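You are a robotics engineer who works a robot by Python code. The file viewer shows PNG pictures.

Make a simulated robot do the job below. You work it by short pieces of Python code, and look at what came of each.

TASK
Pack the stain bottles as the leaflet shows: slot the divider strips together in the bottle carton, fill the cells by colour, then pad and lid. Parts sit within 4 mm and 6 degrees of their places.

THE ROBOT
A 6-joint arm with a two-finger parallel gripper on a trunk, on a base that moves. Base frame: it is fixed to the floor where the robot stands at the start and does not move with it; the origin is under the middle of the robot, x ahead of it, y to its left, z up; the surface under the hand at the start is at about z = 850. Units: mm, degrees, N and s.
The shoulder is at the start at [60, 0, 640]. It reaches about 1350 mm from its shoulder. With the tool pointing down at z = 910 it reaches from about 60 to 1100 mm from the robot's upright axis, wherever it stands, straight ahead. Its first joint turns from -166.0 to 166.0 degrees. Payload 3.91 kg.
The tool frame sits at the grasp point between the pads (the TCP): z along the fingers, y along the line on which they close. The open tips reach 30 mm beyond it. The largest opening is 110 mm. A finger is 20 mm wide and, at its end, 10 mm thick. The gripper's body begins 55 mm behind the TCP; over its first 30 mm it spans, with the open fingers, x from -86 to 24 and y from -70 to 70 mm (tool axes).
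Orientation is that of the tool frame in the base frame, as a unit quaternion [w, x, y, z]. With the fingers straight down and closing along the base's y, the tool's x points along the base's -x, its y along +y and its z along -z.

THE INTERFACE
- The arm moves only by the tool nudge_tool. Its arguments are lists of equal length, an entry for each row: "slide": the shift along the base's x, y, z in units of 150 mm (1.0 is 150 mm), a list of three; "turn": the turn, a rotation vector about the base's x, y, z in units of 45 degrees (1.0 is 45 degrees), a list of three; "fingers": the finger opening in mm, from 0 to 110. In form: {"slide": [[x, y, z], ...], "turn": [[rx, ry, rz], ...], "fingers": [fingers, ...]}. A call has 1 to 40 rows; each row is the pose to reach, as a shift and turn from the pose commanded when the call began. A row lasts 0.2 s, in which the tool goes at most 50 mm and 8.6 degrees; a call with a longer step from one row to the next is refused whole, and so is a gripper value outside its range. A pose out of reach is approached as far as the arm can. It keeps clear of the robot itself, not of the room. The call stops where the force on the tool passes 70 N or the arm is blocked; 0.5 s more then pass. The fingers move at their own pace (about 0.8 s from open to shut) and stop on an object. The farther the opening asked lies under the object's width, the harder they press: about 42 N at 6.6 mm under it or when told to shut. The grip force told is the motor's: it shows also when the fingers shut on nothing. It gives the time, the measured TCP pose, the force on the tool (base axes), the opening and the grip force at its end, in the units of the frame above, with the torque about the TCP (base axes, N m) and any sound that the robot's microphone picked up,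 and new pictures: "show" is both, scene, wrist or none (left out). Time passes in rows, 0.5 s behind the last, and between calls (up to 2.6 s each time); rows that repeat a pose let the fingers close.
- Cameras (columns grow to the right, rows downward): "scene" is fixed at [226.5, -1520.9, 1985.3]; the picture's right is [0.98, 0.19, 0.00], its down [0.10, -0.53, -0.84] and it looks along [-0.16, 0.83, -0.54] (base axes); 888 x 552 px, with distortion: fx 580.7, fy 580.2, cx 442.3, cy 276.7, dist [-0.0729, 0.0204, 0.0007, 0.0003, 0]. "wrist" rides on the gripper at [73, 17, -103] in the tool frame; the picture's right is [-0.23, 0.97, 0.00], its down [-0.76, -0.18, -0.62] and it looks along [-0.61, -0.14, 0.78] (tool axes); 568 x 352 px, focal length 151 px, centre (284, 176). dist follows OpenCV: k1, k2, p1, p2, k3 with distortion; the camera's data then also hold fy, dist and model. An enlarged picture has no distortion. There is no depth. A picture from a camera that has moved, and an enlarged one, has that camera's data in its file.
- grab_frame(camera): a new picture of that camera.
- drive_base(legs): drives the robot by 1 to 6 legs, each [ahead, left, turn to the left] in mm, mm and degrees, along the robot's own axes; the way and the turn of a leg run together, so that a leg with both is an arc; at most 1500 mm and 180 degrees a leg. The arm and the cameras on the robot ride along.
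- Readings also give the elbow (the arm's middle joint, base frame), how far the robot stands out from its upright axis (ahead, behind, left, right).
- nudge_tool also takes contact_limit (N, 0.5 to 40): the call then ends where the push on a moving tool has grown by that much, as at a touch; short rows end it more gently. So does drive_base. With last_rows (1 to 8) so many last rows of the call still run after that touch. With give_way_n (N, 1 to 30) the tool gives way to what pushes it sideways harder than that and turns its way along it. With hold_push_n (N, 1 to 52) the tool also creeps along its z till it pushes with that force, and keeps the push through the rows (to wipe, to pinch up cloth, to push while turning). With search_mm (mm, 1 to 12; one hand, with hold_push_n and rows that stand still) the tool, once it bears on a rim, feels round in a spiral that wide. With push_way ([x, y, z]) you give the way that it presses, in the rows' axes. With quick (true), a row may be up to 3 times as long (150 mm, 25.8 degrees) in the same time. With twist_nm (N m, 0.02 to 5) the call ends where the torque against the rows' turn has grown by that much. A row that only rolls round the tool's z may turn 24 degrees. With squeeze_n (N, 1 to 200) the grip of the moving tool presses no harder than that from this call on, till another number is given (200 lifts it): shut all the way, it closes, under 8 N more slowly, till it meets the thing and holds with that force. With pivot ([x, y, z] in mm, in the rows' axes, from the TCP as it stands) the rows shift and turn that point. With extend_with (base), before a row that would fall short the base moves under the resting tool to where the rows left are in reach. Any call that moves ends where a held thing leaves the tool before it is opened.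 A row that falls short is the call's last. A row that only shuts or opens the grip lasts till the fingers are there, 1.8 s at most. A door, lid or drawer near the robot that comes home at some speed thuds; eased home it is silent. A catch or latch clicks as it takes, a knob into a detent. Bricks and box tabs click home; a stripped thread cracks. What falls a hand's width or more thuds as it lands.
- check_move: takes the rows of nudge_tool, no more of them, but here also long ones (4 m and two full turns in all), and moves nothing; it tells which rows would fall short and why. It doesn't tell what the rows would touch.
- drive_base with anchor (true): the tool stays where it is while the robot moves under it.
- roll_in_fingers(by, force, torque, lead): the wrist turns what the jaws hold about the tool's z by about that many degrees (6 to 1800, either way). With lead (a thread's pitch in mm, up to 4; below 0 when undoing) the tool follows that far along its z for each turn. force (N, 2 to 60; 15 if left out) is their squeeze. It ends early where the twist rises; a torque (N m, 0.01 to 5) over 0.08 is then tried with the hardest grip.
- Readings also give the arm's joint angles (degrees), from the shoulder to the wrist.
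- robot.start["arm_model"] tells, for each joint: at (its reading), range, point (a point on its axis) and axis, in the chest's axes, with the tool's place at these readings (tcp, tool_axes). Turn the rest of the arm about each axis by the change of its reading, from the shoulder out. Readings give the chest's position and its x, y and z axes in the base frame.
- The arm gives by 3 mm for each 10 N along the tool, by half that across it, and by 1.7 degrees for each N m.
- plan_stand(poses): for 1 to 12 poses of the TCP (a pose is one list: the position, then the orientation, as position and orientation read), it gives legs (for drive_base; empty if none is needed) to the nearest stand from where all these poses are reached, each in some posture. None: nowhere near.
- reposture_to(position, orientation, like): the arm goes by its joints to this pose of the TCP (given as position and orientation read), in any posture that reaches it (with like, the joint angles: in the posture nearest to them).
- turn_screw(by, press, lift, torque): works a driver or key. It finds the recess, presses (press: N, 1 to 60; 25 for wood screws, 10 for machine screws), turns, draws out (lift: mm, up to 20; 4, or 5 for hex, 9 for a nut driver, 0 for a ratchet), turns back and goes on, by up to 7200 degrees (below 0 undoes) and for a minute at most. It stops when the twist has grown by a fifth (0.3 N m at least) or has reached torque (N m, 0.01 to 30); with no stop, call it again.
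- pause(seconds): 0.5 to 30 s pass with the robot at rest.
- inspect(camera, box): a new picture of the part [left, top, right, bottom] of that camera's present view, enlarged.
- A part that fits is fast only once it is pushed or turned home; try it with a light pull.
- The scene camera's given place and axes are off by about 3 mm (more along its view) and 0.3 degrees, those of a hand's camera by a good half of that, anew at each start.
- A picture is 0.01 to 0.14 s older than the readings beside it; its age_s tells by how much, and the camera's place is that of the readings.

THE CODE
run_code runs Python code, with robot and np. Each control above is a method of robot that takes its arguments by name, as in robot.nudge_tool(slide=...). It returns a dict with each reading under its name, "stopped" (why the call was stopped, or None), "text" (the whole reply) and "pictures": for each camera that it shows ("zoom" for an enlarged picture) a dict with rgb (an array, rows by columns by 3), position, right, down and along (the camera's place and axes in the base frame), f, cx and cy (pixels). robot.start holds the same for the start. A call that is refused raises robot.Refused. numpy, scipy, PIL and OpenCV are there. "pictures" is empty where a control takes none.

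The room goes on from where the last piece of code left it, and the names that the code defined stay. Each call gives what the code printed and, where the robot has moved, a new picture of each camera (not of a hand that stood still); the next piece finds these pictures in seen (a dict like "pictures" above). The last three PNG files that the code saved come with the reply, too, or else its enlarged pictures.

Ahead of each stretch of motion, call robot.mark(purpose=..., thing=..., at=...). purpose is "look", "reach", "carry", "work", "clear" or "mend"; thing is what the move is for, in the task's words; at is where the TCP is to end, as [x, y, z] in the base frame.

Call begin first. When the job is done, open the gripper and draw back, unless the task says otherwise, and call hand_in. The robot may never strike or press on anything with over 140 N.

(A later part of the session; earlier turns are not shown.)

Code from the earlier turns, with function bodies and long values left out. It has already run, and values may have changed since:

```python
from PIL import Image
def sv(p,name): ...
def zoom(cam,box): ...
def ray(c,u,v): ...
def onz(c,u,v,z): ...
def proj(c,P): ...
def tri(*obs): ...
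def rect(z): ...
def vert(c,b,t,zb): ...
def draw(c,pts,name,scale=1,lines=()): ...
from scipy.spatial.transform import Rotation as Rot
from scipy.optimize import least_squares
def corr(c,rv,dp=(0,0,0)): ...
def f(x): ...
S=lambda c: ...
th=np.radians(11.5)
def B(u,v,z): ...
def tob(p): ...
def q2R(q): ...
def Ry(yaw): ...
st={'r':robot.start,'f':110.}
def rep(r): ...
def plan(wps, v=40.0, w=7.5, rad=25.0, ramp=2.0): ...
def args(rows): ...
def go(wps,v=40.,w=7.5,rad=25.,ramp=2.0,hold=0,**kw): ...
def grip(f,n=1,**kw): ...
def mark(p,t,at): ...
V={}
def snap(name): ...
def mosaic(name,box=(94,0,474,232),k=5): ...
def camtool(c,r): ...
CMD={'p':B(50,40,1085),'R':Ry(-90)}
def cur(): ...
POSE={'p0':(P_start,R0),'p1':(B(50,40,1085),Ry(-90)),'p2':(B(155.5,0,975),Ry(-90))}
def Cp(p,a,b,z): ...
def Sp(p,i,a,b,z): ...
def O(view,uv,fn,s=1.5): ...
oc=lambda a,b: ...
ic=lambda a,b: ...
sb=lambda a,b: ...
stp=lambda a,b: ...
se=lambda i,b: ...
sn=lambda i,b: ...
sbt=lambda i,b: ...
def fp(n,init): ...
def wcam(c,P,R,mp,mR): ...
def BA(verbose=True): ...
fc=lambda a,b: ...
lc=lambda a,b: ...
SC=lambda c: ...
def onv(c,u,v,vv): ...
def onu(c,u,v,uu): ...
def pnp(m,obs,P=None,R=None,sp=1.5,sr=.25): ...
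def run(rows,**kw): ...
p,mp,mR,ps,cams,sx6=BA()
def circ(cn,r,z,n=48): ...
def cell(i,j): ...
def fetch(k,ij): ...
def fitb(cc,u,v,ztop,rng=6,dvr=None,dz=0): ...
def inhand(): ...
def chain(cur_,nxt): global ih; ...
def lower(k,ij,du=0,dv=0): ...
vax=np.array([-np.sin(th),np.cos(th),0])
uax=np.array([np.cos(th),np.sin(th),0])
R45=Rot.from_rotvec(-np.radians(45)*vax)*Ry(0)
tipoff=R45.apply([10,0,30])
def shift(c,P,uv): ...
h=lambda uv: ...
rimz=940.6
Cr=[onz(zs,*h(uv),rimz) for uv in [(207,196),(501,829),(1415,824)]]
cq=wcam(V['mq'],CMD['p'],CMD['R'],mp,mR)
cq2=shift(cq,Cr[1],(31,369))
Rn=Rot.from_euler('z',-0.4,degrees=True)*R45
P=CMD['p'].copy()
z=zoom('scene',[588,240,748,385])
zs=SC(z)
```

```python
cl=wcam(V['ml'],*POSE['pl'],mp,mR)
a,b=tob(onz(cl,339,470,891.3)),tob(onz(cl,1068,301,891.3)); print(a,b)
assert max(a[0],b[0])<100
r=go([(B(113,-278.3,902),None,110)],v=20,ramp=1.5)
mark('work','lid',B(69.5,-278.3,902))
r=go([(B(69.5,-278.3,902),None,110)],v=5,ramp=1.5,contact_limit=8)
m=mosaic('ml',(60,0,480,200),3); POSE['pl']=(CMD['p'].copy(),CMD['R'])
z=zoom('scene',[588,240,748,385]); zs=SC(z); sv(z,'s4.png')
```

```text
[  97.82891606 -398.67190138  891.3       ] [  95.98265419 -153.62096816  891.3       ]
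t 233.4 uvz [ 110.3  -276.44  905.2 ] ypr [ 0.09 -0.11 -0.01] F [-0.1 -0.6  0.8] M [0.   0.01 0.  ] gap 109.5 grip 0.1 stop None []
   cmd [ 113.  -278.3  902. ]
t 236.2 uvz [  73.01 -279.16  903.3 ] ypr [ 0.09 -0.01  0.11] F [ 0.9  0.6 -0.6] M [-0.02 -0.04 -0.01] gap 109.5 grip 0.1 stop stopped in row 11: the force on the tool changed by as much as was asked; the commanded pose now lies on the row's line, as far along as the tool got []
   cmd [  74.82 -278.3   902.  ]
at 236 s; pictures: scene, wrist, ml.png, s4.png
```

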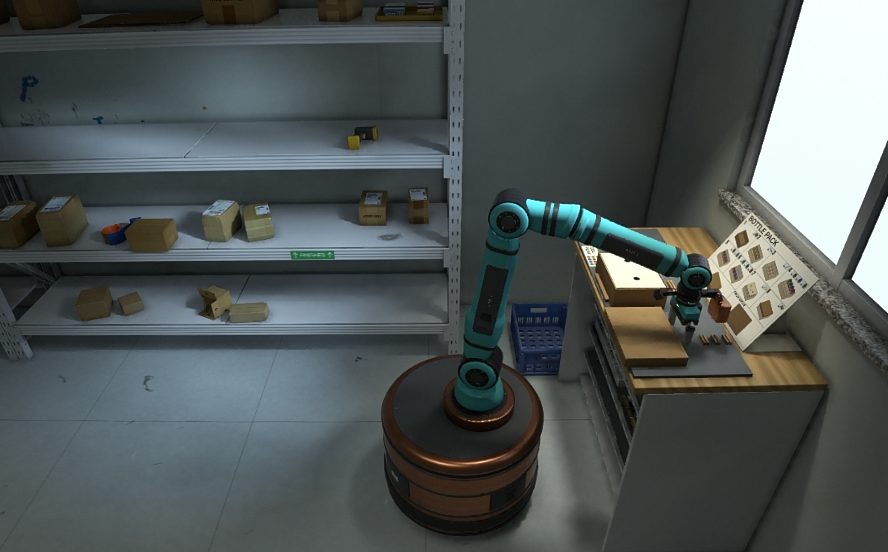

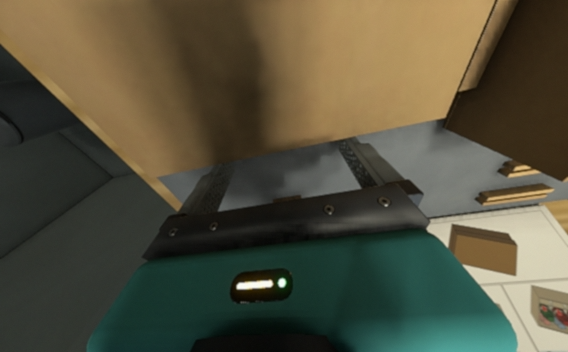

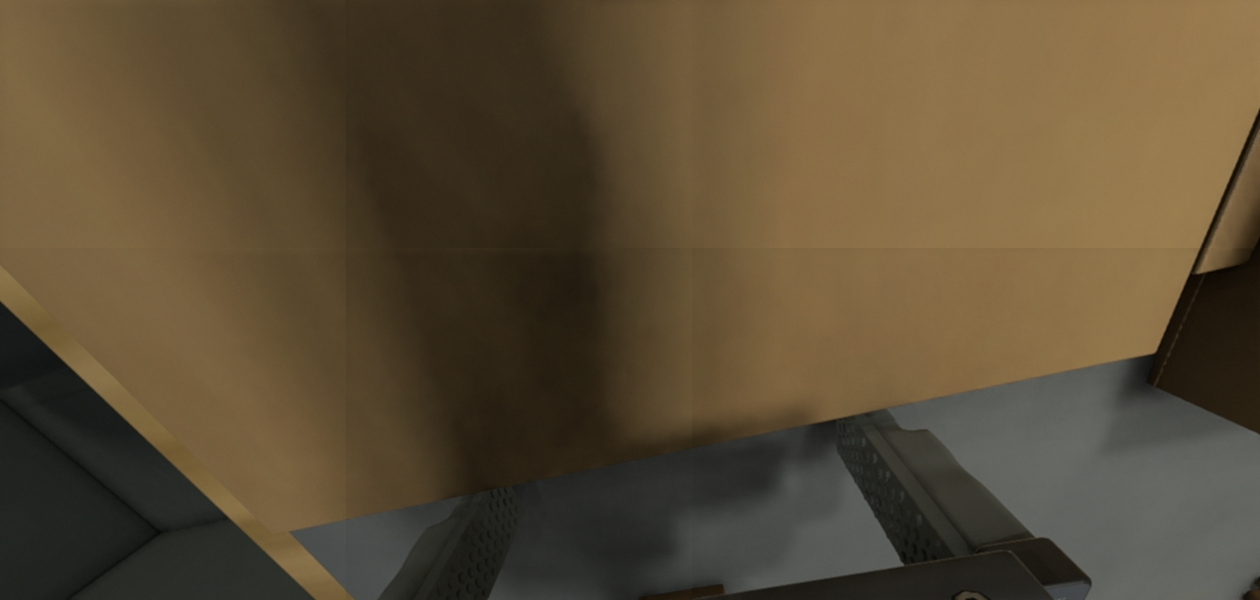

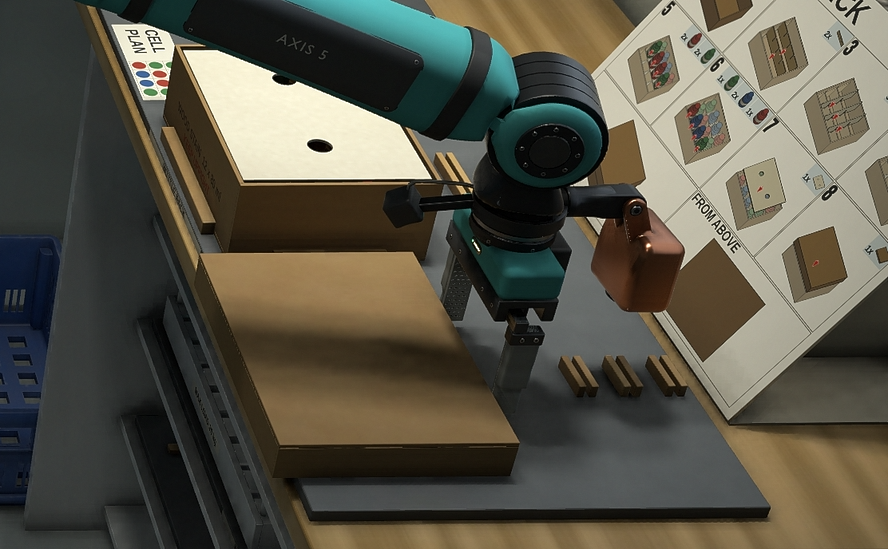

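```python
z=zoom('scene',[608,345,668,398]); zs=SC(z); sv(z,'s4.png')
Image.fromarray(np.asarray(z['rgb']).astype(np.uint8)).resize((1776,1098),Image.BICUBIC).point(lambda x:min(255,x*1.6)).save('s4.png')
z2_=zoom('scene',[598,298,708,372]); zs2=SC(z2_)
Image.fromarray(np.asarray(z2_['rgb']).astype(np.uint8)).resize((1776,1098),Image.BICUBIC).point(lambda x:min(255,x*1.4)).save('s5.png')
print(st['r']['text'])
```

```text
time_s: 236.2
position: [665.6, -27.5, 903.3]
orientation: [0.0, -0.101, 0.995, 0.001]
wrist_force: [0.8, 0.8, -0.6]
moment: [-0.01, -0.04, -0.01]
finger_gap: 109.5
gripper_force: 0.1
joint angles: [2.6, 2.0, 0.0, 105.4, 0.1, 72.4, -14.2]
elbow: [125.8, -1.2, 1229.7]
joints allow a turn about the tool's z of: [180.0, -150.0]
robot x, y, heading: [4.3, 0.8, 0.1]
stands out: [797.0, 305.0, 305.0, 305.0]
chest position: [61.8, -0.1, 639.7]
chest axes: [[1.0, 0.0, -0.0032], [0.0, 1.0, 0.0001], [0.0032, -0.0001, 1.0]]
stopped in row 11: the force on the tool changed by as much as was asked; the commanded pose now lies on the row's line, as far along as the tool got
at 236 s; pictures: s4.png, s5.png
```

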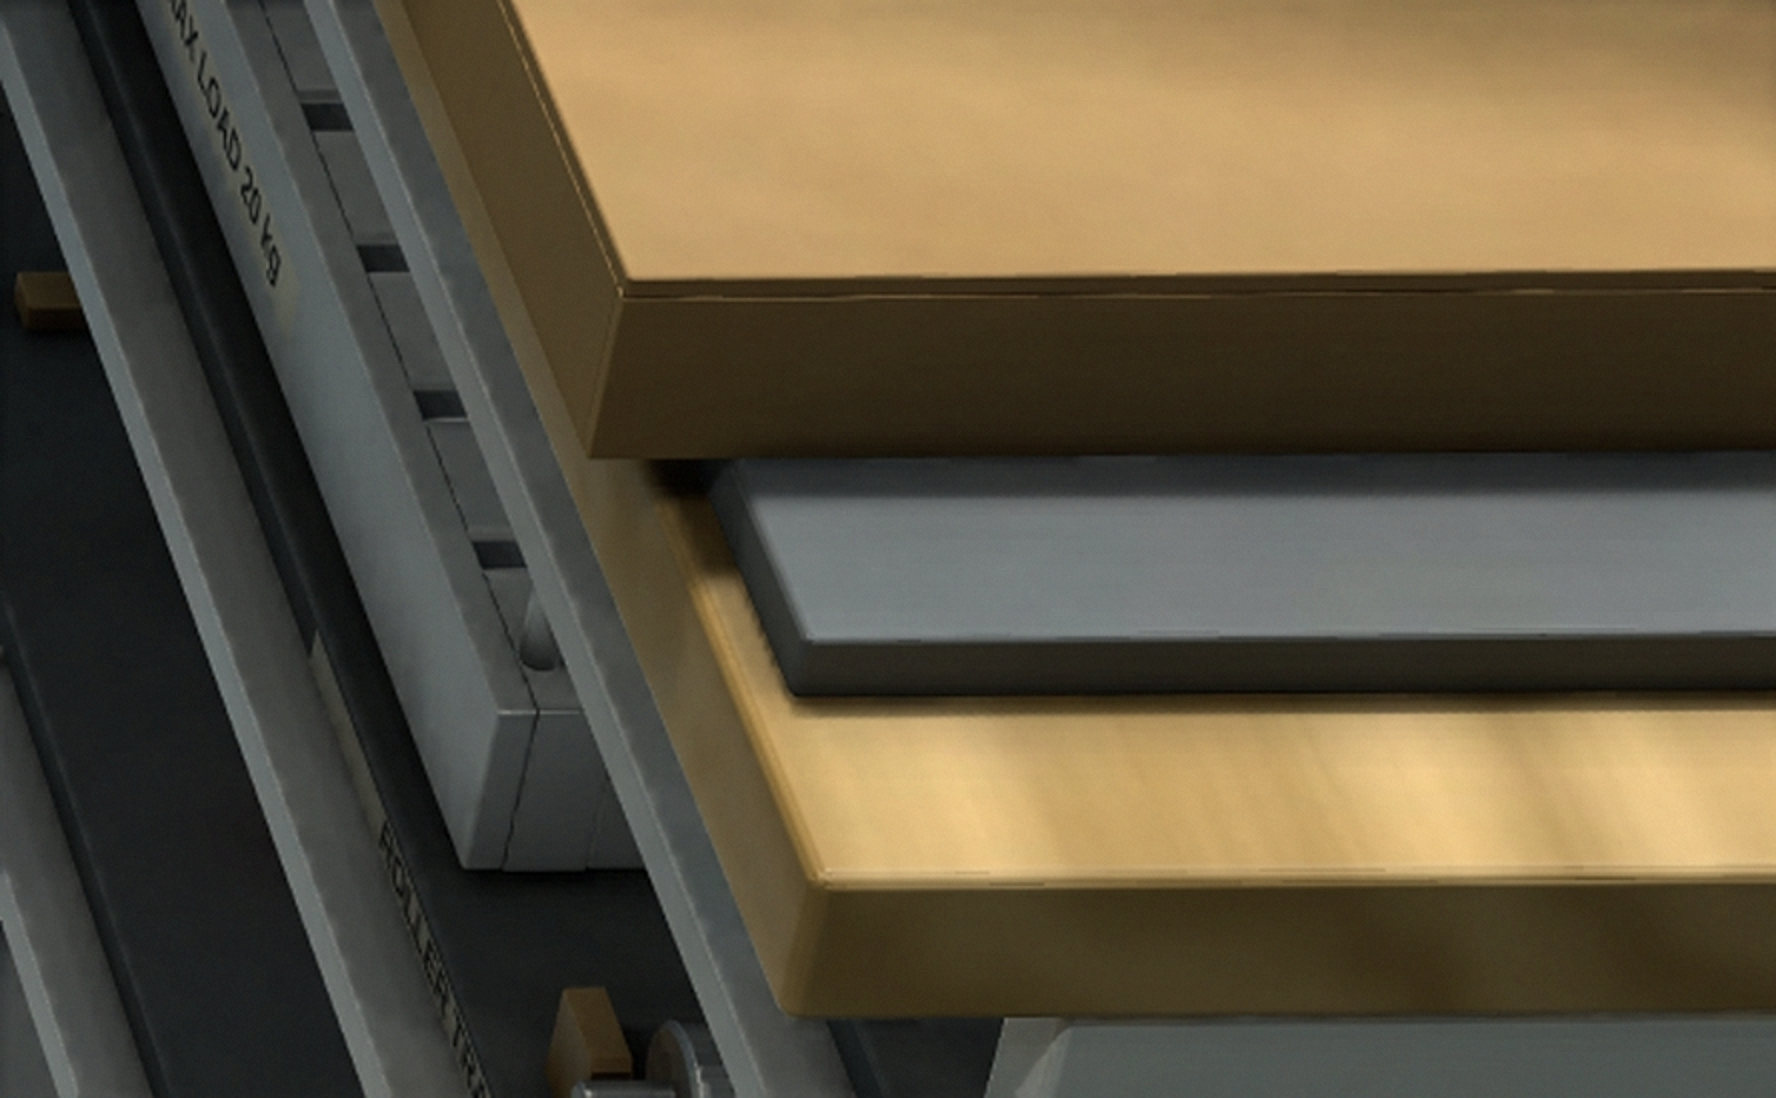

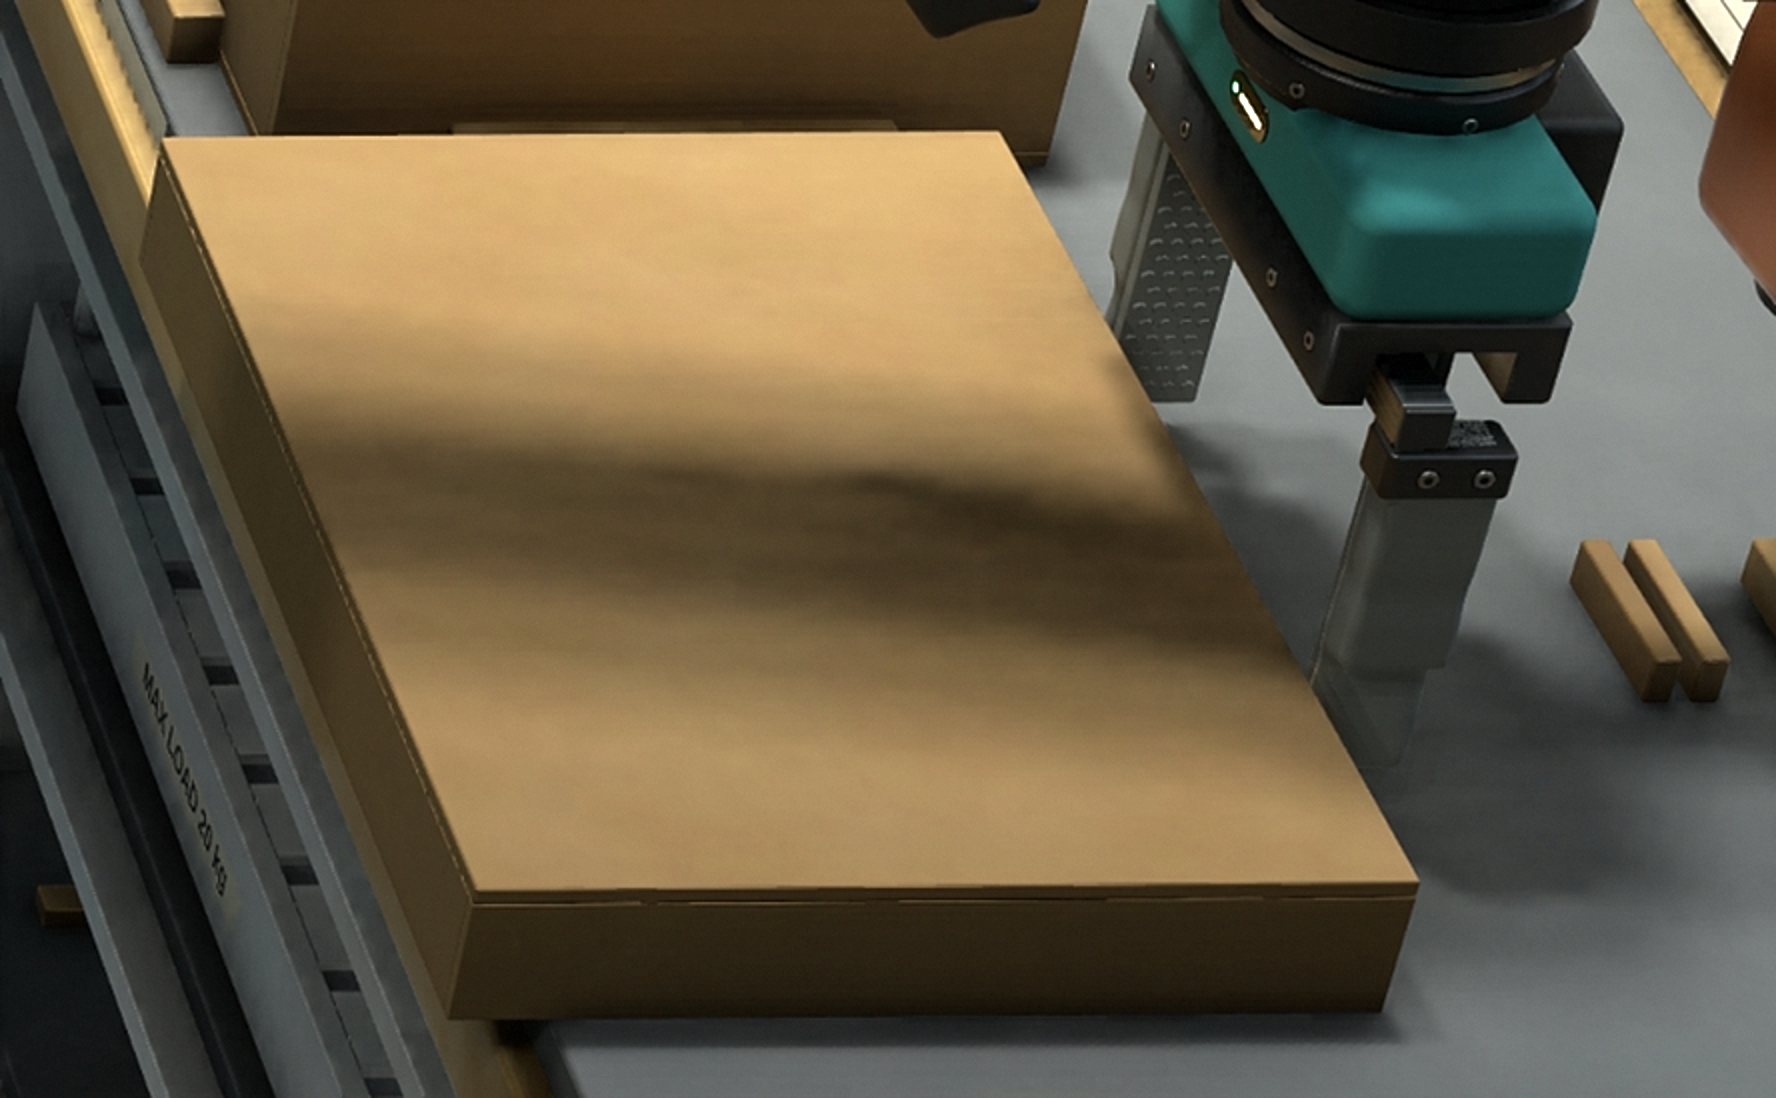

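```python
lb_=tob(onz(zs,*h((590,458)),860.5)); print('lid bottom',lb_, 'top',tob(onv(zs,*h((625,280)),lb_[1])),'line',tob(onv(zs,*h((623,296)),lb_[1])))
mt=tob(onz(zs,*h((806,640)),860.5)); print('mat',mt,tob(onv(zs,*h((794,695)),mt[1])))
for uv in [(820,882),(700,598)]: print('table',tob(onz(zs,*h(uv),850)))
LT=[tob(onz(zs2,*h(uv),891.3)) for uv in [(163,140),(476,890),(1419,882),(999,131)]]; print(np.round(LT,2))
def R2q(R): x,y,z_,w_=R.as_quat(); return [float(w_),float(x),float(y),float(z_)]
def RH(sgn): 
    x=sgn*vax; z_=uax; return Rot.from_matrix(np.stack([x,np.cross(z_,x),z_],1))
for sgn in (1,-1):
    poses=[list(B(*q))+R2q(RH(sgn)) for q in [(-200,-278,876),(-145,-278,876),(-145,-278,975),(-117,0,975),(-117,0,927),(-180,0,927)]]
    print(sgn,robot.plan_stand(poses=poses)['text'])
am=robot.start['arm_model']; CH=np.array(robot.start['chest position']); CA=np.array(robot.start['chest axes']).T
def fk(q,base=np.zeros(3),links=False):
    R=Rot.identity(); t=np.zeros(3); pts=[]
    for i in range(7):
        ax=np.array(am['axis'][i]); pt=np.array(am['point'][i]); pts.append(CH+base+CA@(R.apply(pt)+t))
        if np.linalg.norm(ax)<.5: continue
        Ri=Rot.from_rotvec(ax/np.linalg.norm(ax)*np.radians(q[i]-am['at'][i])); t=t+R.apply(pt-Ri.apply(pt)); R=R*Ri
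    P=CH+base+CA@(R.apply(am['tcp'])+t); Rt=Rot.from_matrix(CA@R.as_matrix()@np.array(am['tool_axes']).T)
    return (P,Rt,pts) if links else (P,Rt)
print(fk(st['r']['joint angles'])[0],st['r']['position'])
def ik(P,R,q0,base=np.zeros(3)):
    def f(x):
        q=np.insert(x,2,0); a,b=fk(q,base); return np.r_[a-P,200*(b*R.inv()).as_rotvec()]
    s=least_squares(f,np.delete(q0,2)); return np.insert(s.x,2,0),np.abs(s.fun).max()
for back in (150,200,250):
  for sgn in (1,-1):
    q=np.array([10,-10,0,135,0,-45,sgn*90.]); print('back',back,'sgn',sgn)
    for t in [(-210,-278,940),(-145,-278,876),(-130,-140,975),(-117,0,975),(-117,0,927)]:
        q,e=ik(B(*t),RH(sgn),q,np.array([-back,0,0.])); print('  ',t,q.round(0),round(e,2))
```

```text
lid bottom [-122.69996648 -403.81810377  860.5       ] top [-123.40106488 -403.81810377  893.33636255] line [-123.17844936 -403.81810377  890.41237844]
mat [-103.04310096 -441.24344119  860.5       ] [-102.87102316 -441.24344119  850.29010481]
table [-109.74254244 -477.62565136  850.        ]
table [-110.24511546 -421.23193338  850.        ]
[[-122.13 -153.11  891.3 ]
 [-121.89 -401.26  891.3 ]
 [  62.08 -400.64  891.3 ]
 [  61.88 -151.53  891.3 ]]
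1 legs: [[-225.0, 0.0, 0.0]]
-1 legs: [[-225.0, 0.0, 0.0]]
[662.79131049 -27.68280303 907.77934997] [665.6, -27.5, 903.3]
back 150 sgn 1
   (-210, -278, 940) [ 24. -22.   0. 146. -52. -48. 130.] 0.0
   (-145, -278, 876) [ 18. -10.   0. 146. -38. -52. 116.] 0.0
   (-130, -140, 975) [ -5. -21.   0. 141. -13. -31. 101.] 0.0
   (-117, 0, 975) [-28. -18.   0. 139.  30. -35.  65.] 0.0
   (-117, 0, 927) [-28. -15.   0. 143.  26. -41.  70.] 0.0
back 150 sgn -1
   (-210, -278, 940) [ 24. -22.   0. 146. -52. -48. -50.] 0.0
   (-145, -278, 876) [ 18. -10.   0. 146. -38. -52. -64.] 0.0
   (-130, -140, 975) [ -5. -21.   0. 141. -13. -31. -79.] 0.0
   (-117, 0, 975) [ -28.  -18.    0.  139.   30.  -35. -115.] 0.0
   (-117, 0, 927) [ -28.  -15.    0.  143.   26.  -41. -110.] 0.0
back 200 sgn 1
   (-210, -278, 940) [ 21. -16.   0. 142. -47. -47. 126.] 0.0
   (-145, -278, 876) [ 16.  -5.   0. 141. -36. -52. 114.] 0.0
   (-130, -140, 975) [ -4. -15.   0. 137. -13. -33. 101.] 0.0
   (-117, 0, 975) [-25. -13.   0. 135.  24. -35.  70.] 0.0
   (-117, 0, 927) [-25. -10.   0. 139.  21. -41.  74.] 0.0
back 200 sgn -1
   (-210, -278, 940) [ 21. -16.   0. 142. -47. -47. -54.] 0.0
   (-145, -278, 876) [ 16.  -5.   0. 141. -36. -52. -66.] 0.0
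   (-130, -140, 975) [ -4. -15.   0. 137. -14. -33. -79.] 0.0
   (-117, 0, 975) [ -25.  -13.    0.  135.   24.  -35. -110.] 0.0
   (-117, 0, 927) [ -25.  -10.    0.  139.   21.  -41. -106.] 0.0
back 250 sgn 1
   (-210, -278, 940) [ 18. -11.   0. 138. -43. -46. 123.] 0.0
   (-145, -278, 876) [ 14.  -1.   0. 136. -34. -51. 113.] 0.0
   (-130, -140, 975) [ -4. -10.   0. 133. -14. -34. 102.] 0.0
   (-117, 0, 975) [-22.  -8.   0. 131.  19. -35.  74.] 0.0
   (-117, 0, 927) [-22.  -5.   0. 134.  17. -40.  77.] 0.0
back 250 sgn -1
   (-210, -278, 940) [ 18. -11.   0. 138. -43. -46. -57.] 0.0
   (-145, -278, 876) [ 14.  -1.   0. 136. -34. -51. -67.] 0.0
   (-130, -140, 975) [ -4. -10.   0. 133. -14. -34. -78.] 0.0
   (-117, 0, 975) [ -22.   -8.    0.  131.   19.  -35. -106.] 0.0
   (-117, 0, 927) [ -22.   -5.    0.  134.   17.  -40. -103.] 0.0
at 236 s; pictures: scene, wrist
```

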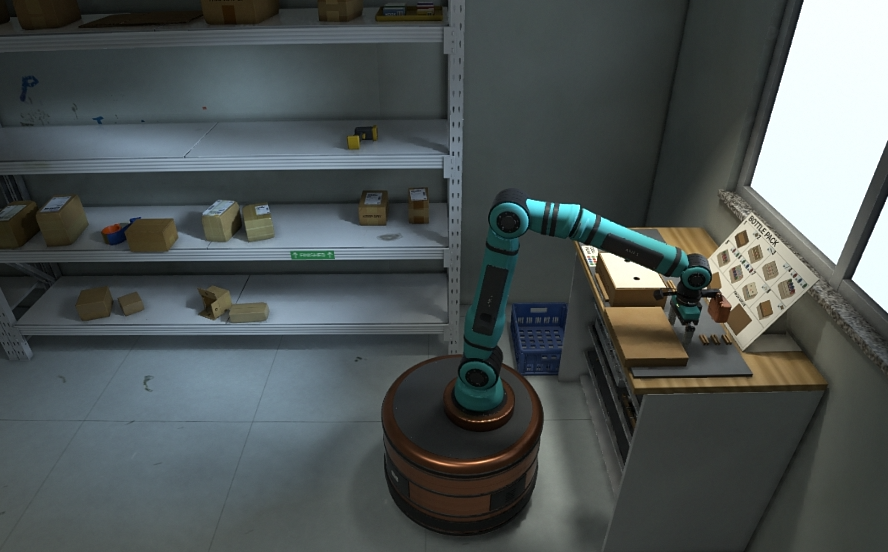

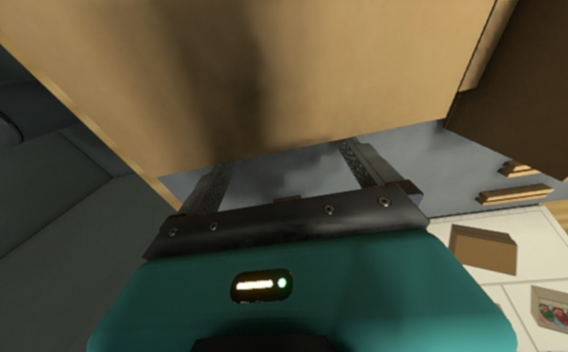

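```python
base=np.array([-250,0,0.])
qs,_=ik(B(80,-278.3,1010),Ry(0),np.array(st['r']['joint angles'])); 
toolpts=np.array([[x,y,30] for x in(-10,10) for y in(-45,45)]+[[x,y,zz] for x in(-24,24) for y in(-70,70) for zz in(-55,-110)]+[[95,17,-90],[-95,-45,-55],[-95,45,-55],[-95,45,-130],[-95,-45,-130]])
def clear(q):
    P,R=fk(q,base); X=np.array([tob(x) for x in P+R.apply(toolpts)])
    d=np.hypot(np.maximum(-124-X[:,0],0),np.maximum(X[:,2]-894,0)); return tob(P).round(0),d.min().round(0)
for tgt in [(-205,-312,880),(-215,-312,900)]:
    qe,e=ik(B(*tgt),RH(-1),np.array([18,-11,0,138,-43,-46,-57.]),base); print(qs.round(0),qe.round(0),e)
    for t in np.linspace(0,1,11): print('  ',clear(qs+(qe-qs)*t))
```

```text
[  2.   2.   0.  95.   0.  83. -14.] [ 22.  -4.   0. 140. -43. -54. -61.] 6.110667527536862e-13
   (array([-165., -228., 1010.]), np.float64(91.0))
   (array([-149., -270.,  977.]), np.float64(51.0))
   (array([-137., -308.,  952.]), np.float64(20.0))
   (array([-128., -340.,  932.]), np.float64(0.0))
   (array([-124., -365.,  918.]), np.float64(0.0))
   (array([-124., -380.,  907.]), np.float64(0.0))
   (array([-129., -385.,  899.]), np.float64(0.0))
   (array([-138., -380.,  893.]), np.float64(0.0))
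   (array([-154., -365.,  887.]), np.float64(7.0))
   (array([-176., -342.,  883.]), np.float64(26.0))
   (array([-205., -312.,  880.]), np.float64(51.0))
[  2.   2.   0.  95.   0.  83. -14.] [ 23.  -7.   0. 139. -45. -52. -59.] 2.8421709430404007e-13
   (array([-165., -228., 1010.]), np.float64(91.0))
   (array([-151., -271.,  980.]), np.float64(55.0))
   (array([-141., -310.,  958.]), np.float64(26.0))
   (array([-134., -343.,  941.]), np.float64(6.0))
   (array([-132., -368.,  930.]), np.float64(0.0))
   (array([-133., -383.,  922.]), np.float64(0.0))
   (array([-138., -388.,  916.]), np.float64(0.0))
   (array([-148., -383.,  912.]), np.float64(4.0))
   (array([-164., -367.,  908.]), np.float64(17.0))
   (array([-186., -343.,  904.]), np.float64(36.0))
   (array([-215., -312.,  900.]), np.float64(61.0))
at 236 s; pictures: none, as the robot has not moved
```

```python
for back,zs_,tgt in [(250,1030,(-215,-312,1000)),(280,1010,(-240,-312,970)),(300,1000,(-250,-312,950)),(300,1020,(-240,-312,970))]:
    base=np.array([-back,0,0.]); qs,_=ik(B(80,-278.3,zs_),Ry(0),np.array(st['r']['joint angles']))
    qe,e=ik(B(*tgt),RH(-1),np.array([18,-11,0,138,-43,-46,-57.]),base); print(back,zs_,tgt,qe.round(0),[float(clear(qs+(qe-qs)*t)[1]) for t in np.linspace(0,1,11)])
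```

```text
250 1030 (-215, -312, 1000) [ 23. -13.   0. 133. -54. -44. -45.] [110.0, 85.0, 69.0, 58.0, 55.0, 56.0, 60.0, 65.0, 70.0, 76.0, 86.0]
280 1010 (-240, -312, 970) [ 23. -11.   0. 134. -51. -46. -49.] [105.0, 77.0, 58.0, 46.0, 41.0, 40.0, 43.0, 49.0, 58.0, 71.0, 91.0]
300 1000 (-250, -312, 950) [ 23.  -8.   0. 135. -49. -48. -52.] [110.0, 82.0, 62.0, 50.0, 43.0, 41.0, 43.0, 48.0, 59.0, 75.0, 97.0]
300 1020 (-240, -312, 970) [ 22.  -9.   0. 132. -50. -46. -50.] [125.0, 95.0, 73.0, 59.0, 51.0, 48.0, 48.0, 52.0, 60.0, 72.0, 91.0]
at 236 s; pictures: none, as the robot has not moved
```

```python
mark('clear','lid',B(80,-278.3,1025))
r=go([(B(80,-278.3,908),None,110),(B(80,-278.3,940),None,110),(B(80,-278.3,1025),None,60)],rad=6,v=38)
mark('reach','lid',B(-148.5,-312,877))
r=robot.drive_base(legs=[[-280,0,0]]); st['r']=r; rep(r); print(r['robot x, y, heading'])
assert r['stopped'] is None
base=np.array([r['robot x, y, heading'][0]-4.3,r['robot x, y, heading'][1]-0.8,0])
Pt=B(-235,-312,980); qe,e=ik(Pt,RH(-1),np.array([22,-9,0,132,-50,-46,-50.]),base); qs=np.array(r['joint angles'])
cl_=[float(clear(qs+(qe-qs)*t)[1]) for t in np.linspace(0,1,11)]; print(qe.round(0),cl_); assert min(cl_)>35
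r=robot.reposture_to(position=Pt.tolist(),orientation=R2q(RH(-1)),like=qe.tolist()); st['r']=r; print(r['text'])
CMD['p']=Pt.copy(); CMD['R']=RH(-1)
print(tob(r['position']),np.degrees((q2R(r['orientation'])*RH(-1).inv()).as_rotvec()))
```

```text
t 237.9 uvz [  78.62 -278.16 1026.7 ] ypr [ 0.09 -0.11 -0.01] F [ 0.4  0.2 -0.5] M [-0.01  0.01 -0.02] gap 60.1 grip 0.1 stop None []
   cmd [  80.  -278.3 1025. ]
t 240.2 uvz [-193.81 -222.32 1025.5 ] ypr [ 0.09 -0.11 -0.01] F [-0.2  0.6  0.3] M [-0.02 -0.03  0.  ] gap 60.1 grip 0.2 stop None []
[-276.7, -4.0, -0.1]
[ 22. -11.   0. 133. -51. -45. -49.] [126.0, 97.0, 76.0, 62.0, 55.0, 53.0, 54.0, 58.0, 64.0, 74.0, 91.0]
time_s: 244.5
position: [369.8, -121.4, 979.2]
orientation: [-0.548, 0.548, -0.446, 0.448]
wrist_force: [-0.1, 0.3, 0.6]
moment: [0.0, -0.02, -0.01]
finger_gap: 60.1
gripper_force: 0.1
joint angles: [22.8, -11.4, 0.0, 133.2, -52.0, -45.5, -48.1]
elbow: [-281.5, 29.4, 1228.7]
robot x, y, heading: [-276.6, -4.0, -0.1]
stands out: [679.0, 305.0, 305.0, 305.0]
chest position: [-215.9, 0.8, 639.8]
chest axes: [[1.0, 0.0, -0.0019], [0.0, 1.0, 0.0003], [0.0019, -0.0003, 1.0]]
[-235.57224925 -312.20199452  979.2       ] [-0.10252265 -0.12548145  0.09220125]
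at 245 s; pictures: scene, wrist
```

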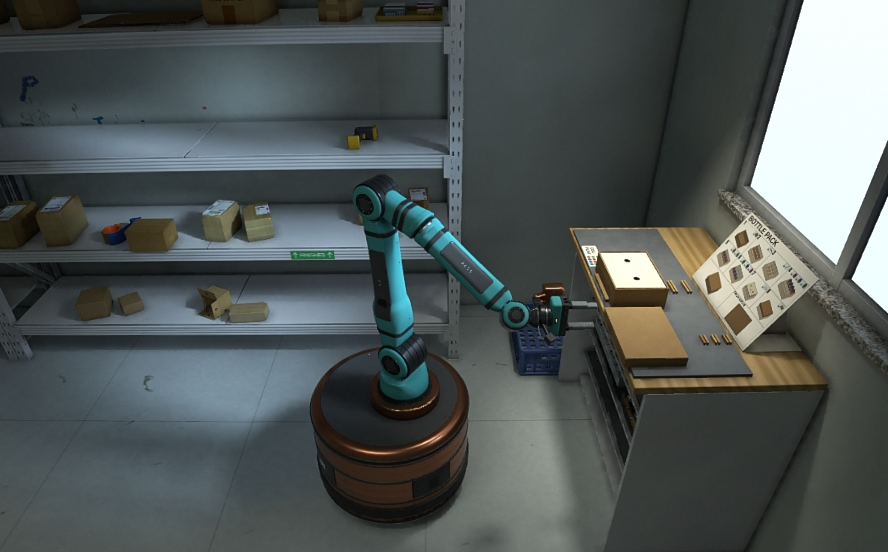

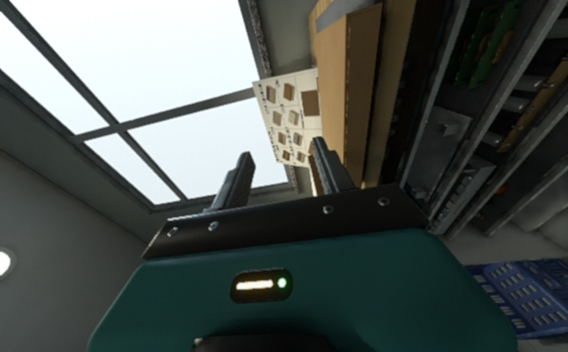

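```python
def rep(r):
    p_=np.array(r['position']);R=q2R(r['orientation']); Rb=Rot.from_euler('z',-th)
    ref=RH(-1) if abs(R.apply([0,0,1])[2])<.5 else Ry(0)
    print('t',r['time_s'],'uvz',tob(p_).round(2),'rot uvz',np.degrees(Rb.apply((R*ref.inv()).as_rotvec())).round(2),'F',Rb.apply(r['wrist_force']).round(1),'M',Rb.apply(r['moment']).round(2),'gap',r['finger_gap'],'grip',r['gripper_force'],'stop',r['stopped'])
OFF=np.zeros(3)
m=mosaic('mh0',(280,0,430,200),5); POSE['ph0']=(CMD['p'].copy(),CMD['R'])
r=go([(B(-215,-312,890),None,56),(B(-195,-312,877),None,54),(B(-173,-312,877),None,52)],v=30,rad=20)
m=mosaic('mh1',(190,0,370,200),5); POSE['ph1']=(CMD['p'].copy(),CMD['R'])
z=zoom('scene',[575,310,665,375]); zs=SC(z)
Image.fromarray(np.asarray(z['rgb']).astype(np.uint8)).resize((1776,1098),Image.BICUBIC).point(lambda x:min(255,x*1.5)).save('s4.png')
```

```text
t 246.8 uvz [-172.09 -311.65  875.9 ] rot uvz [ 0.02  0.23 -0.14] F [-0.5  0.4 -0.2] M [ 0.02 -0.02  0.  ] gap 51.6 grip 0.0 stop None
   cmd [-173. -312.  877.]
at 247 s; pictures: scene, wrist, mh0.png, mh1.png, s4.png
```

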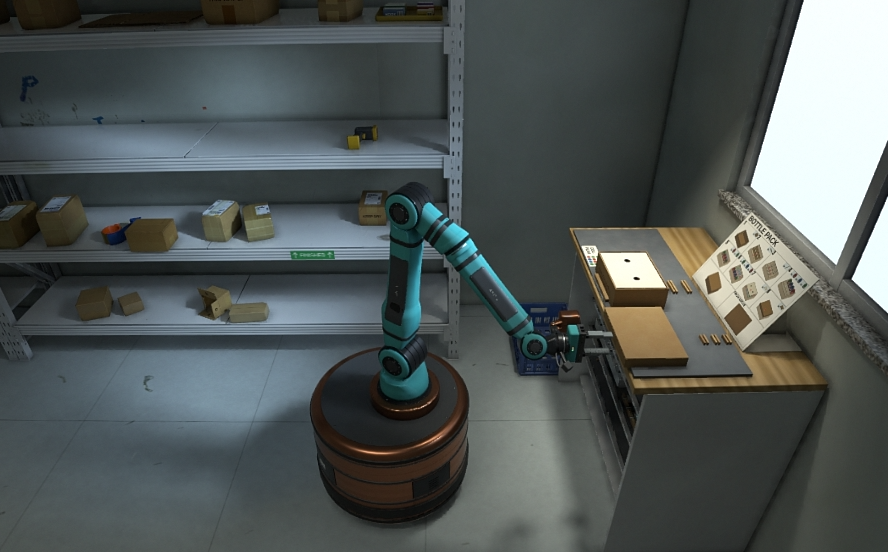

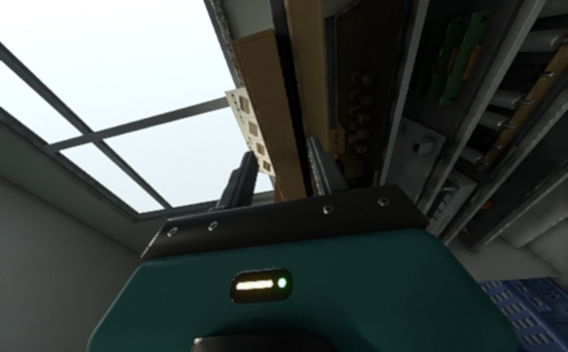

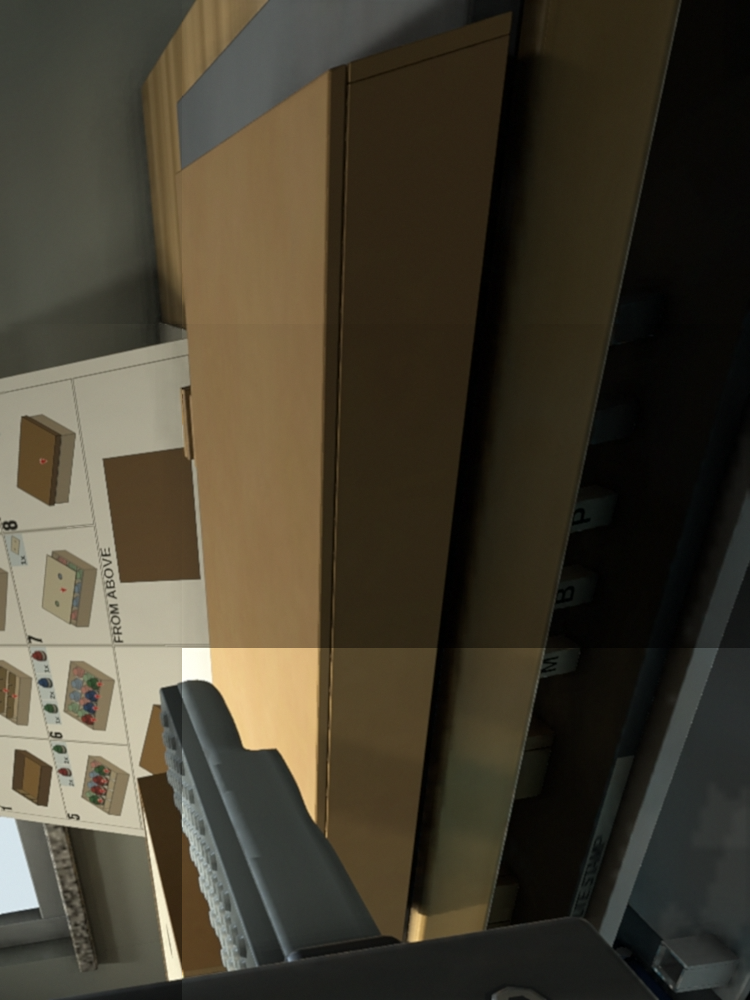

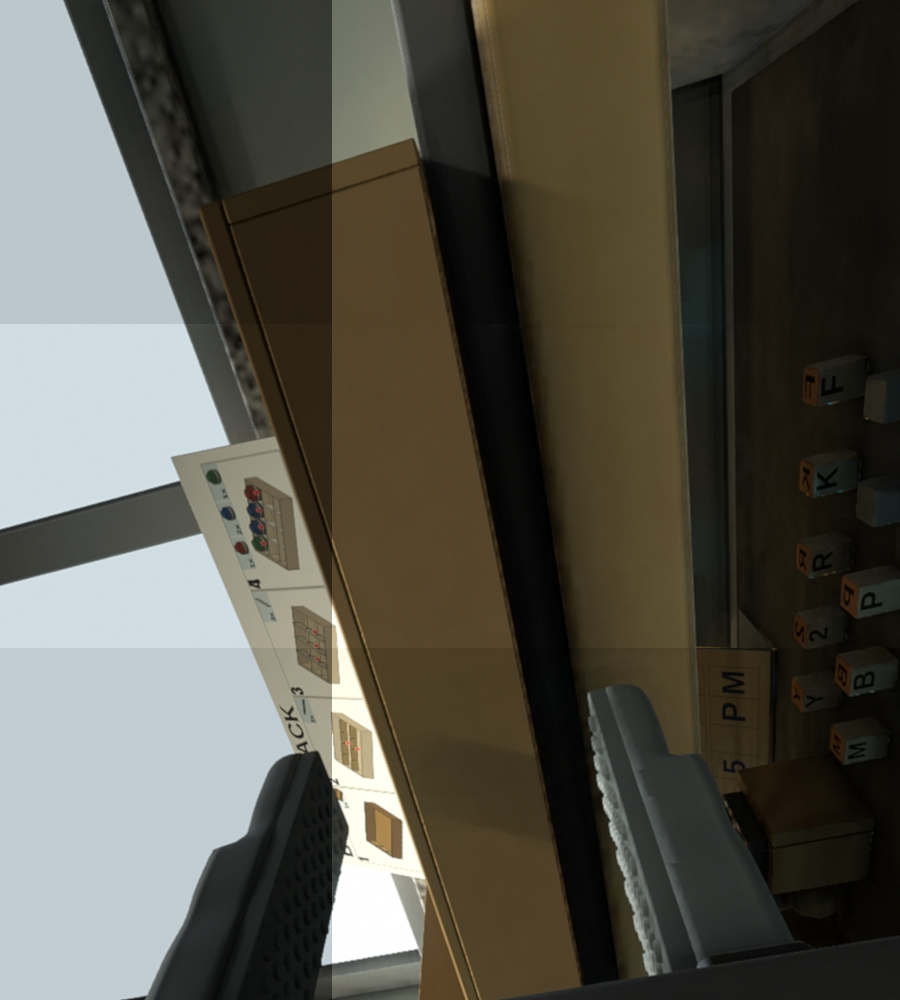

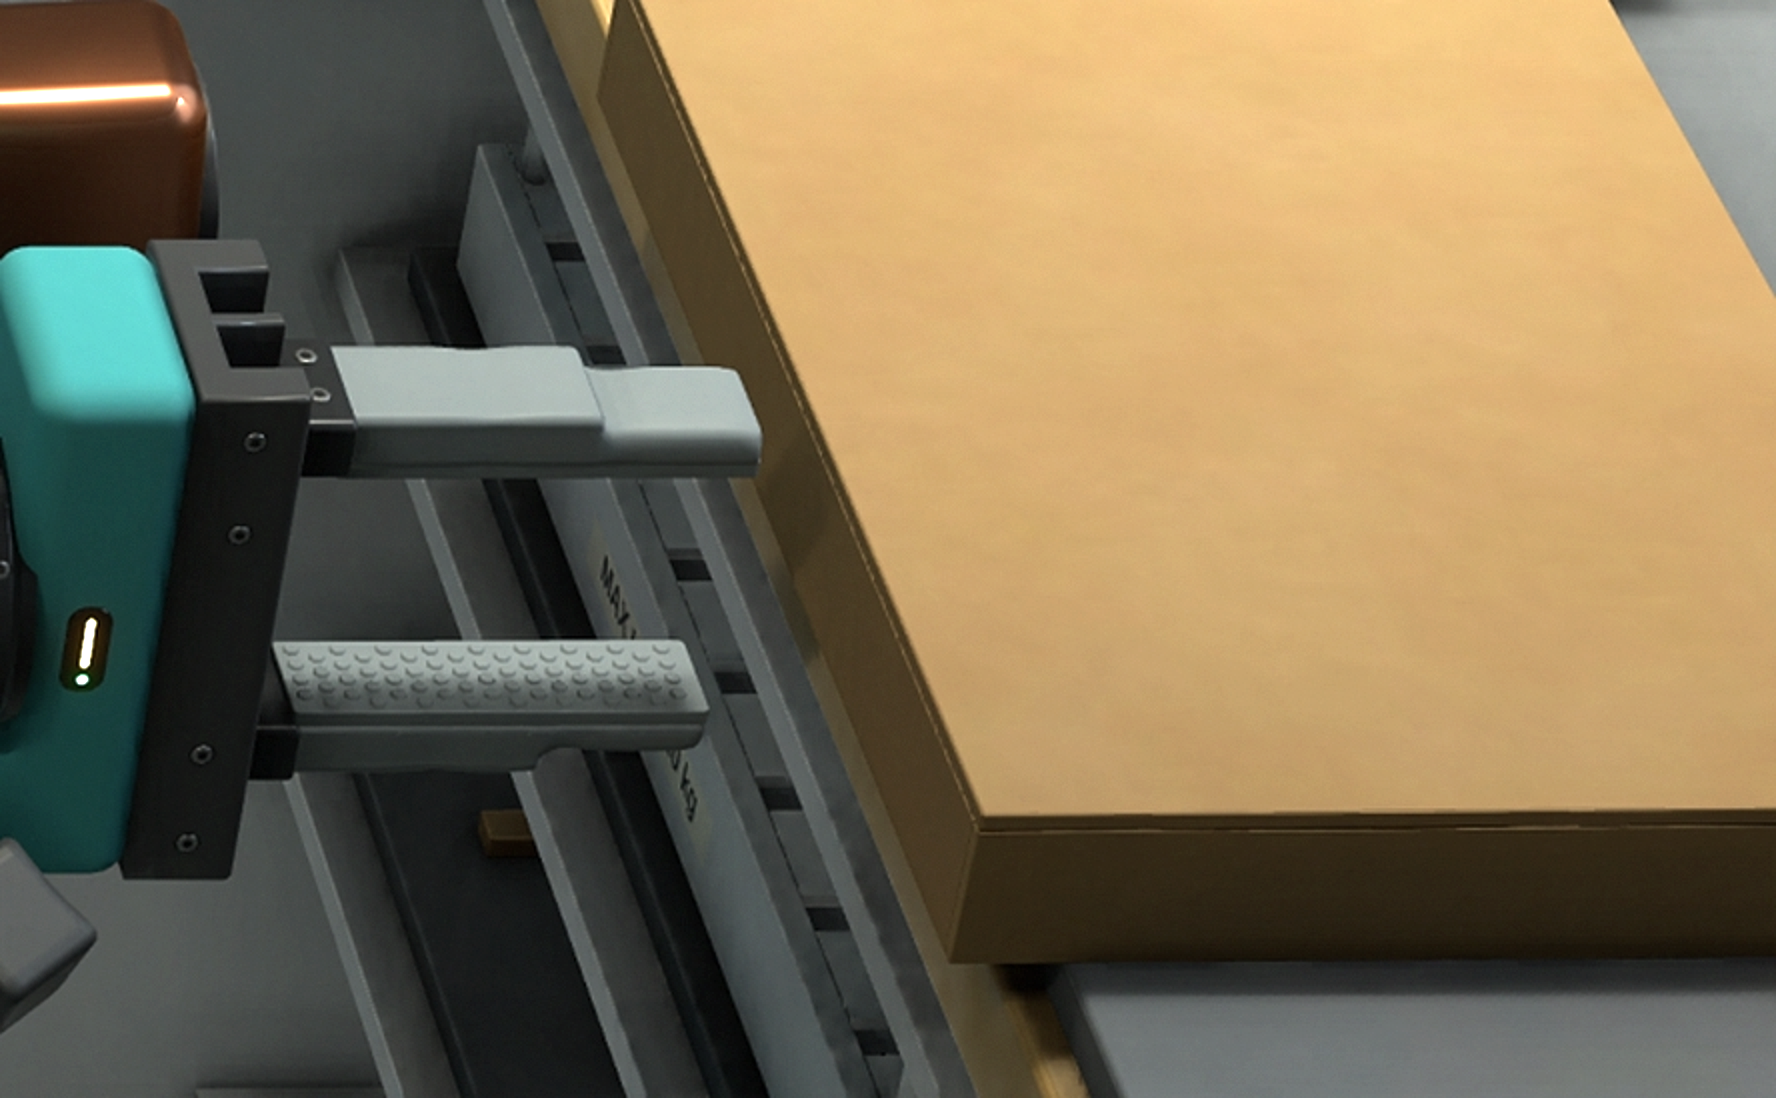

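```python
Rb=Rot.from_euler('z',th)
def toolpose(P,R,x): return P+Rb.apply(x[:3]), Rot.from_rotvec(Rb.apply(np.radians(x[3:6])))*R
def lidpt(l,a,b,c_):
    y=np.radians(l[2]); aa=a*l[4]; bb=b*l[5]; return B(l[0]+aa*np.cos(y)-bb*np.sin(y),l[1]+aa*np.sin(y)+bb*np.cos(y),860.5+c_*l[3])
def linedist(c,A,Bq,uv):
    a,b=proj(c,A),proj(c,Bq); d=(b-a)/np.linalg.norm(b-a); w_=np.array(uv)-a; return d[0]*w_[1]-d[1]*w_[0]
def f(x):
    l=x[:6]; P,R=toolpose(*POSE['ph1'],x[6:12]); P0,R0_=toolpose(*POSE['ph0'],x[12:18])
    c1=wcam(V['mh1'],P,R,mp,mR); c0_=wcam(V['mh0'],P0,R0_,mp,mR); o=[]
    for uv,k in [((980,817),(0,0,1)),((950,963),(0,0,0)),((598,99),(0,1,0))]: o+=list((proj(zs,lidpt(l,*k))-h(uv))/.7)
    for uv,k in [((163,140),(0,1,1)),((476,890),(0,0,1)),((1419,882),(1,0,1)),((999,131),(1,1,1)),((449,1019),(0,0,0)),((1381,1011),(1,0,0))]: o+=list((proj(zs2,lidpt(l,*k))-h(uv))/.7)
    for uv,t in [((756,477),(9.35,-26,29.6)),((709,712),(9.35,26,29.6)),((684,641),(-9.35,26,29.6))]: o+=list((proj(zs,P+R.apply(t))-h(uv))/1)
    for uv,k in [((200,209),(0,0,1)),((412,139),(0,0,0))]: o+=list((proj(c1,lidpt(l,*k))-uv)/1.5)
    o+=[linedist(c1,lidpt(l,0,0,0),lidpt(l,0,1,0),(577,985))/1.5,linedist(c1,lidpt(l,0,0,1),lidpt(l,0,1,1),(425,890))/2]
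    for uv,k in [((330,69),(0,0,1)),((512,12),(0,0,0)),((177,174),(1,0,1))]: o+=list((proj(c0_,lidpt(l,*k))-uv)/1.5)
    o+=[linedist(c0_,lidpt(l,0,0,0),lidpt(l,0,1,0),(409,930))/1.5]
    o+=list(x[6:9]/6)+list(x[9:12]/.3)+list((x[12:15]-x[6:9])/1.2)+list((x[15:18]-x[9:12])/.2)
    return np.array(o)
s=least_squares(f,np.r_[-123,-404,0,33,184,248,np.zeros(12)],loss='soft_l1'); print(s.x.round(2)); print(s.fun.round(1))
LID=s.x[:6]; DEV=s.x[6:12]
P,R=toolpose(*POSE['ph1'],DEV); print('tip',tob(P+R.apply([0,0,29.6])).round(2),'lid face there',LID[0]-np.radians(LID[2])*(tob(P)[1]-LID[1]))
c1=wcam(V['mh1'],P,R,mp,mR); print(proj(c1,P+R.apply([9.35,-26,29.6])),proj(c1,P+R.apply([9.35,26,29.6])))
```

```text
[-122.8  -403.85    0.12   32.95  183.39  247.59    1.43   -2.12   -2.46   -0.03   -0.12   -0.02    1.28   -1.97   -2.21    0.22   -0.27    0.09]
[ 1.8 -0.6 -0.3 -0.2 -0.3 -0.9 -0.3  0.   0.7 -0.1  0.2  0.5  0.2  2.3 -0.6 -0.7 -0.4 -0.1 -0.4  3.6  0.4 -0.5 -0.1  1.2 -1.  -0.5  0.5  0.2  2.1  1.8  0.3
  0.2  0.2 -0.5 -0.3  0.9 -1.   0.2 -0.4 -0.4 -0.1 -0.4 -0.1 -0.1  0.1  0.2  1.2 -0.7  0.5]
tip [-141.97 -314.13  874.6 ] lid face there -122.99253465400925
[319.1603581  751.30369411] [585.98542376 694.67474675]
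at 247 s; pictures: none, as the robot has not moved
```

```python
r=go([(B(-163,-312,879.5),None,46),(B(-150.2,-312,879.5),None,44)],v=4,rad=4,ramp=1.5,contact_limit=4)
m=mosaic('mh2',(210,0,340,200),6); POSE['ph2']=(CMD['p'].copy(),CMD['R'])
z=zoom('scene',[590,320,650,370]); zs=SC(z)
Image.fromarray(np.asarray(z['rgb']).astype(np.uint8)).resize((1776,1098),Image.BICUBIC).point(lambda x:min(255,x*1.5)).save('s4.png')
```

```text
t 248.9 uvz [-149.75 -311.7   879.  ] rot uvz [ 0.09  0.28 -0.07] F [ 0.2 -0.   0.5] M [-0.02  0.05  0.  ] gap 44.5 grip 0.0 stop None
   cmd [-150.2 -312.   879.5]
at 249 s; pictures: scene, wrist, mh2.png, s4.png
```

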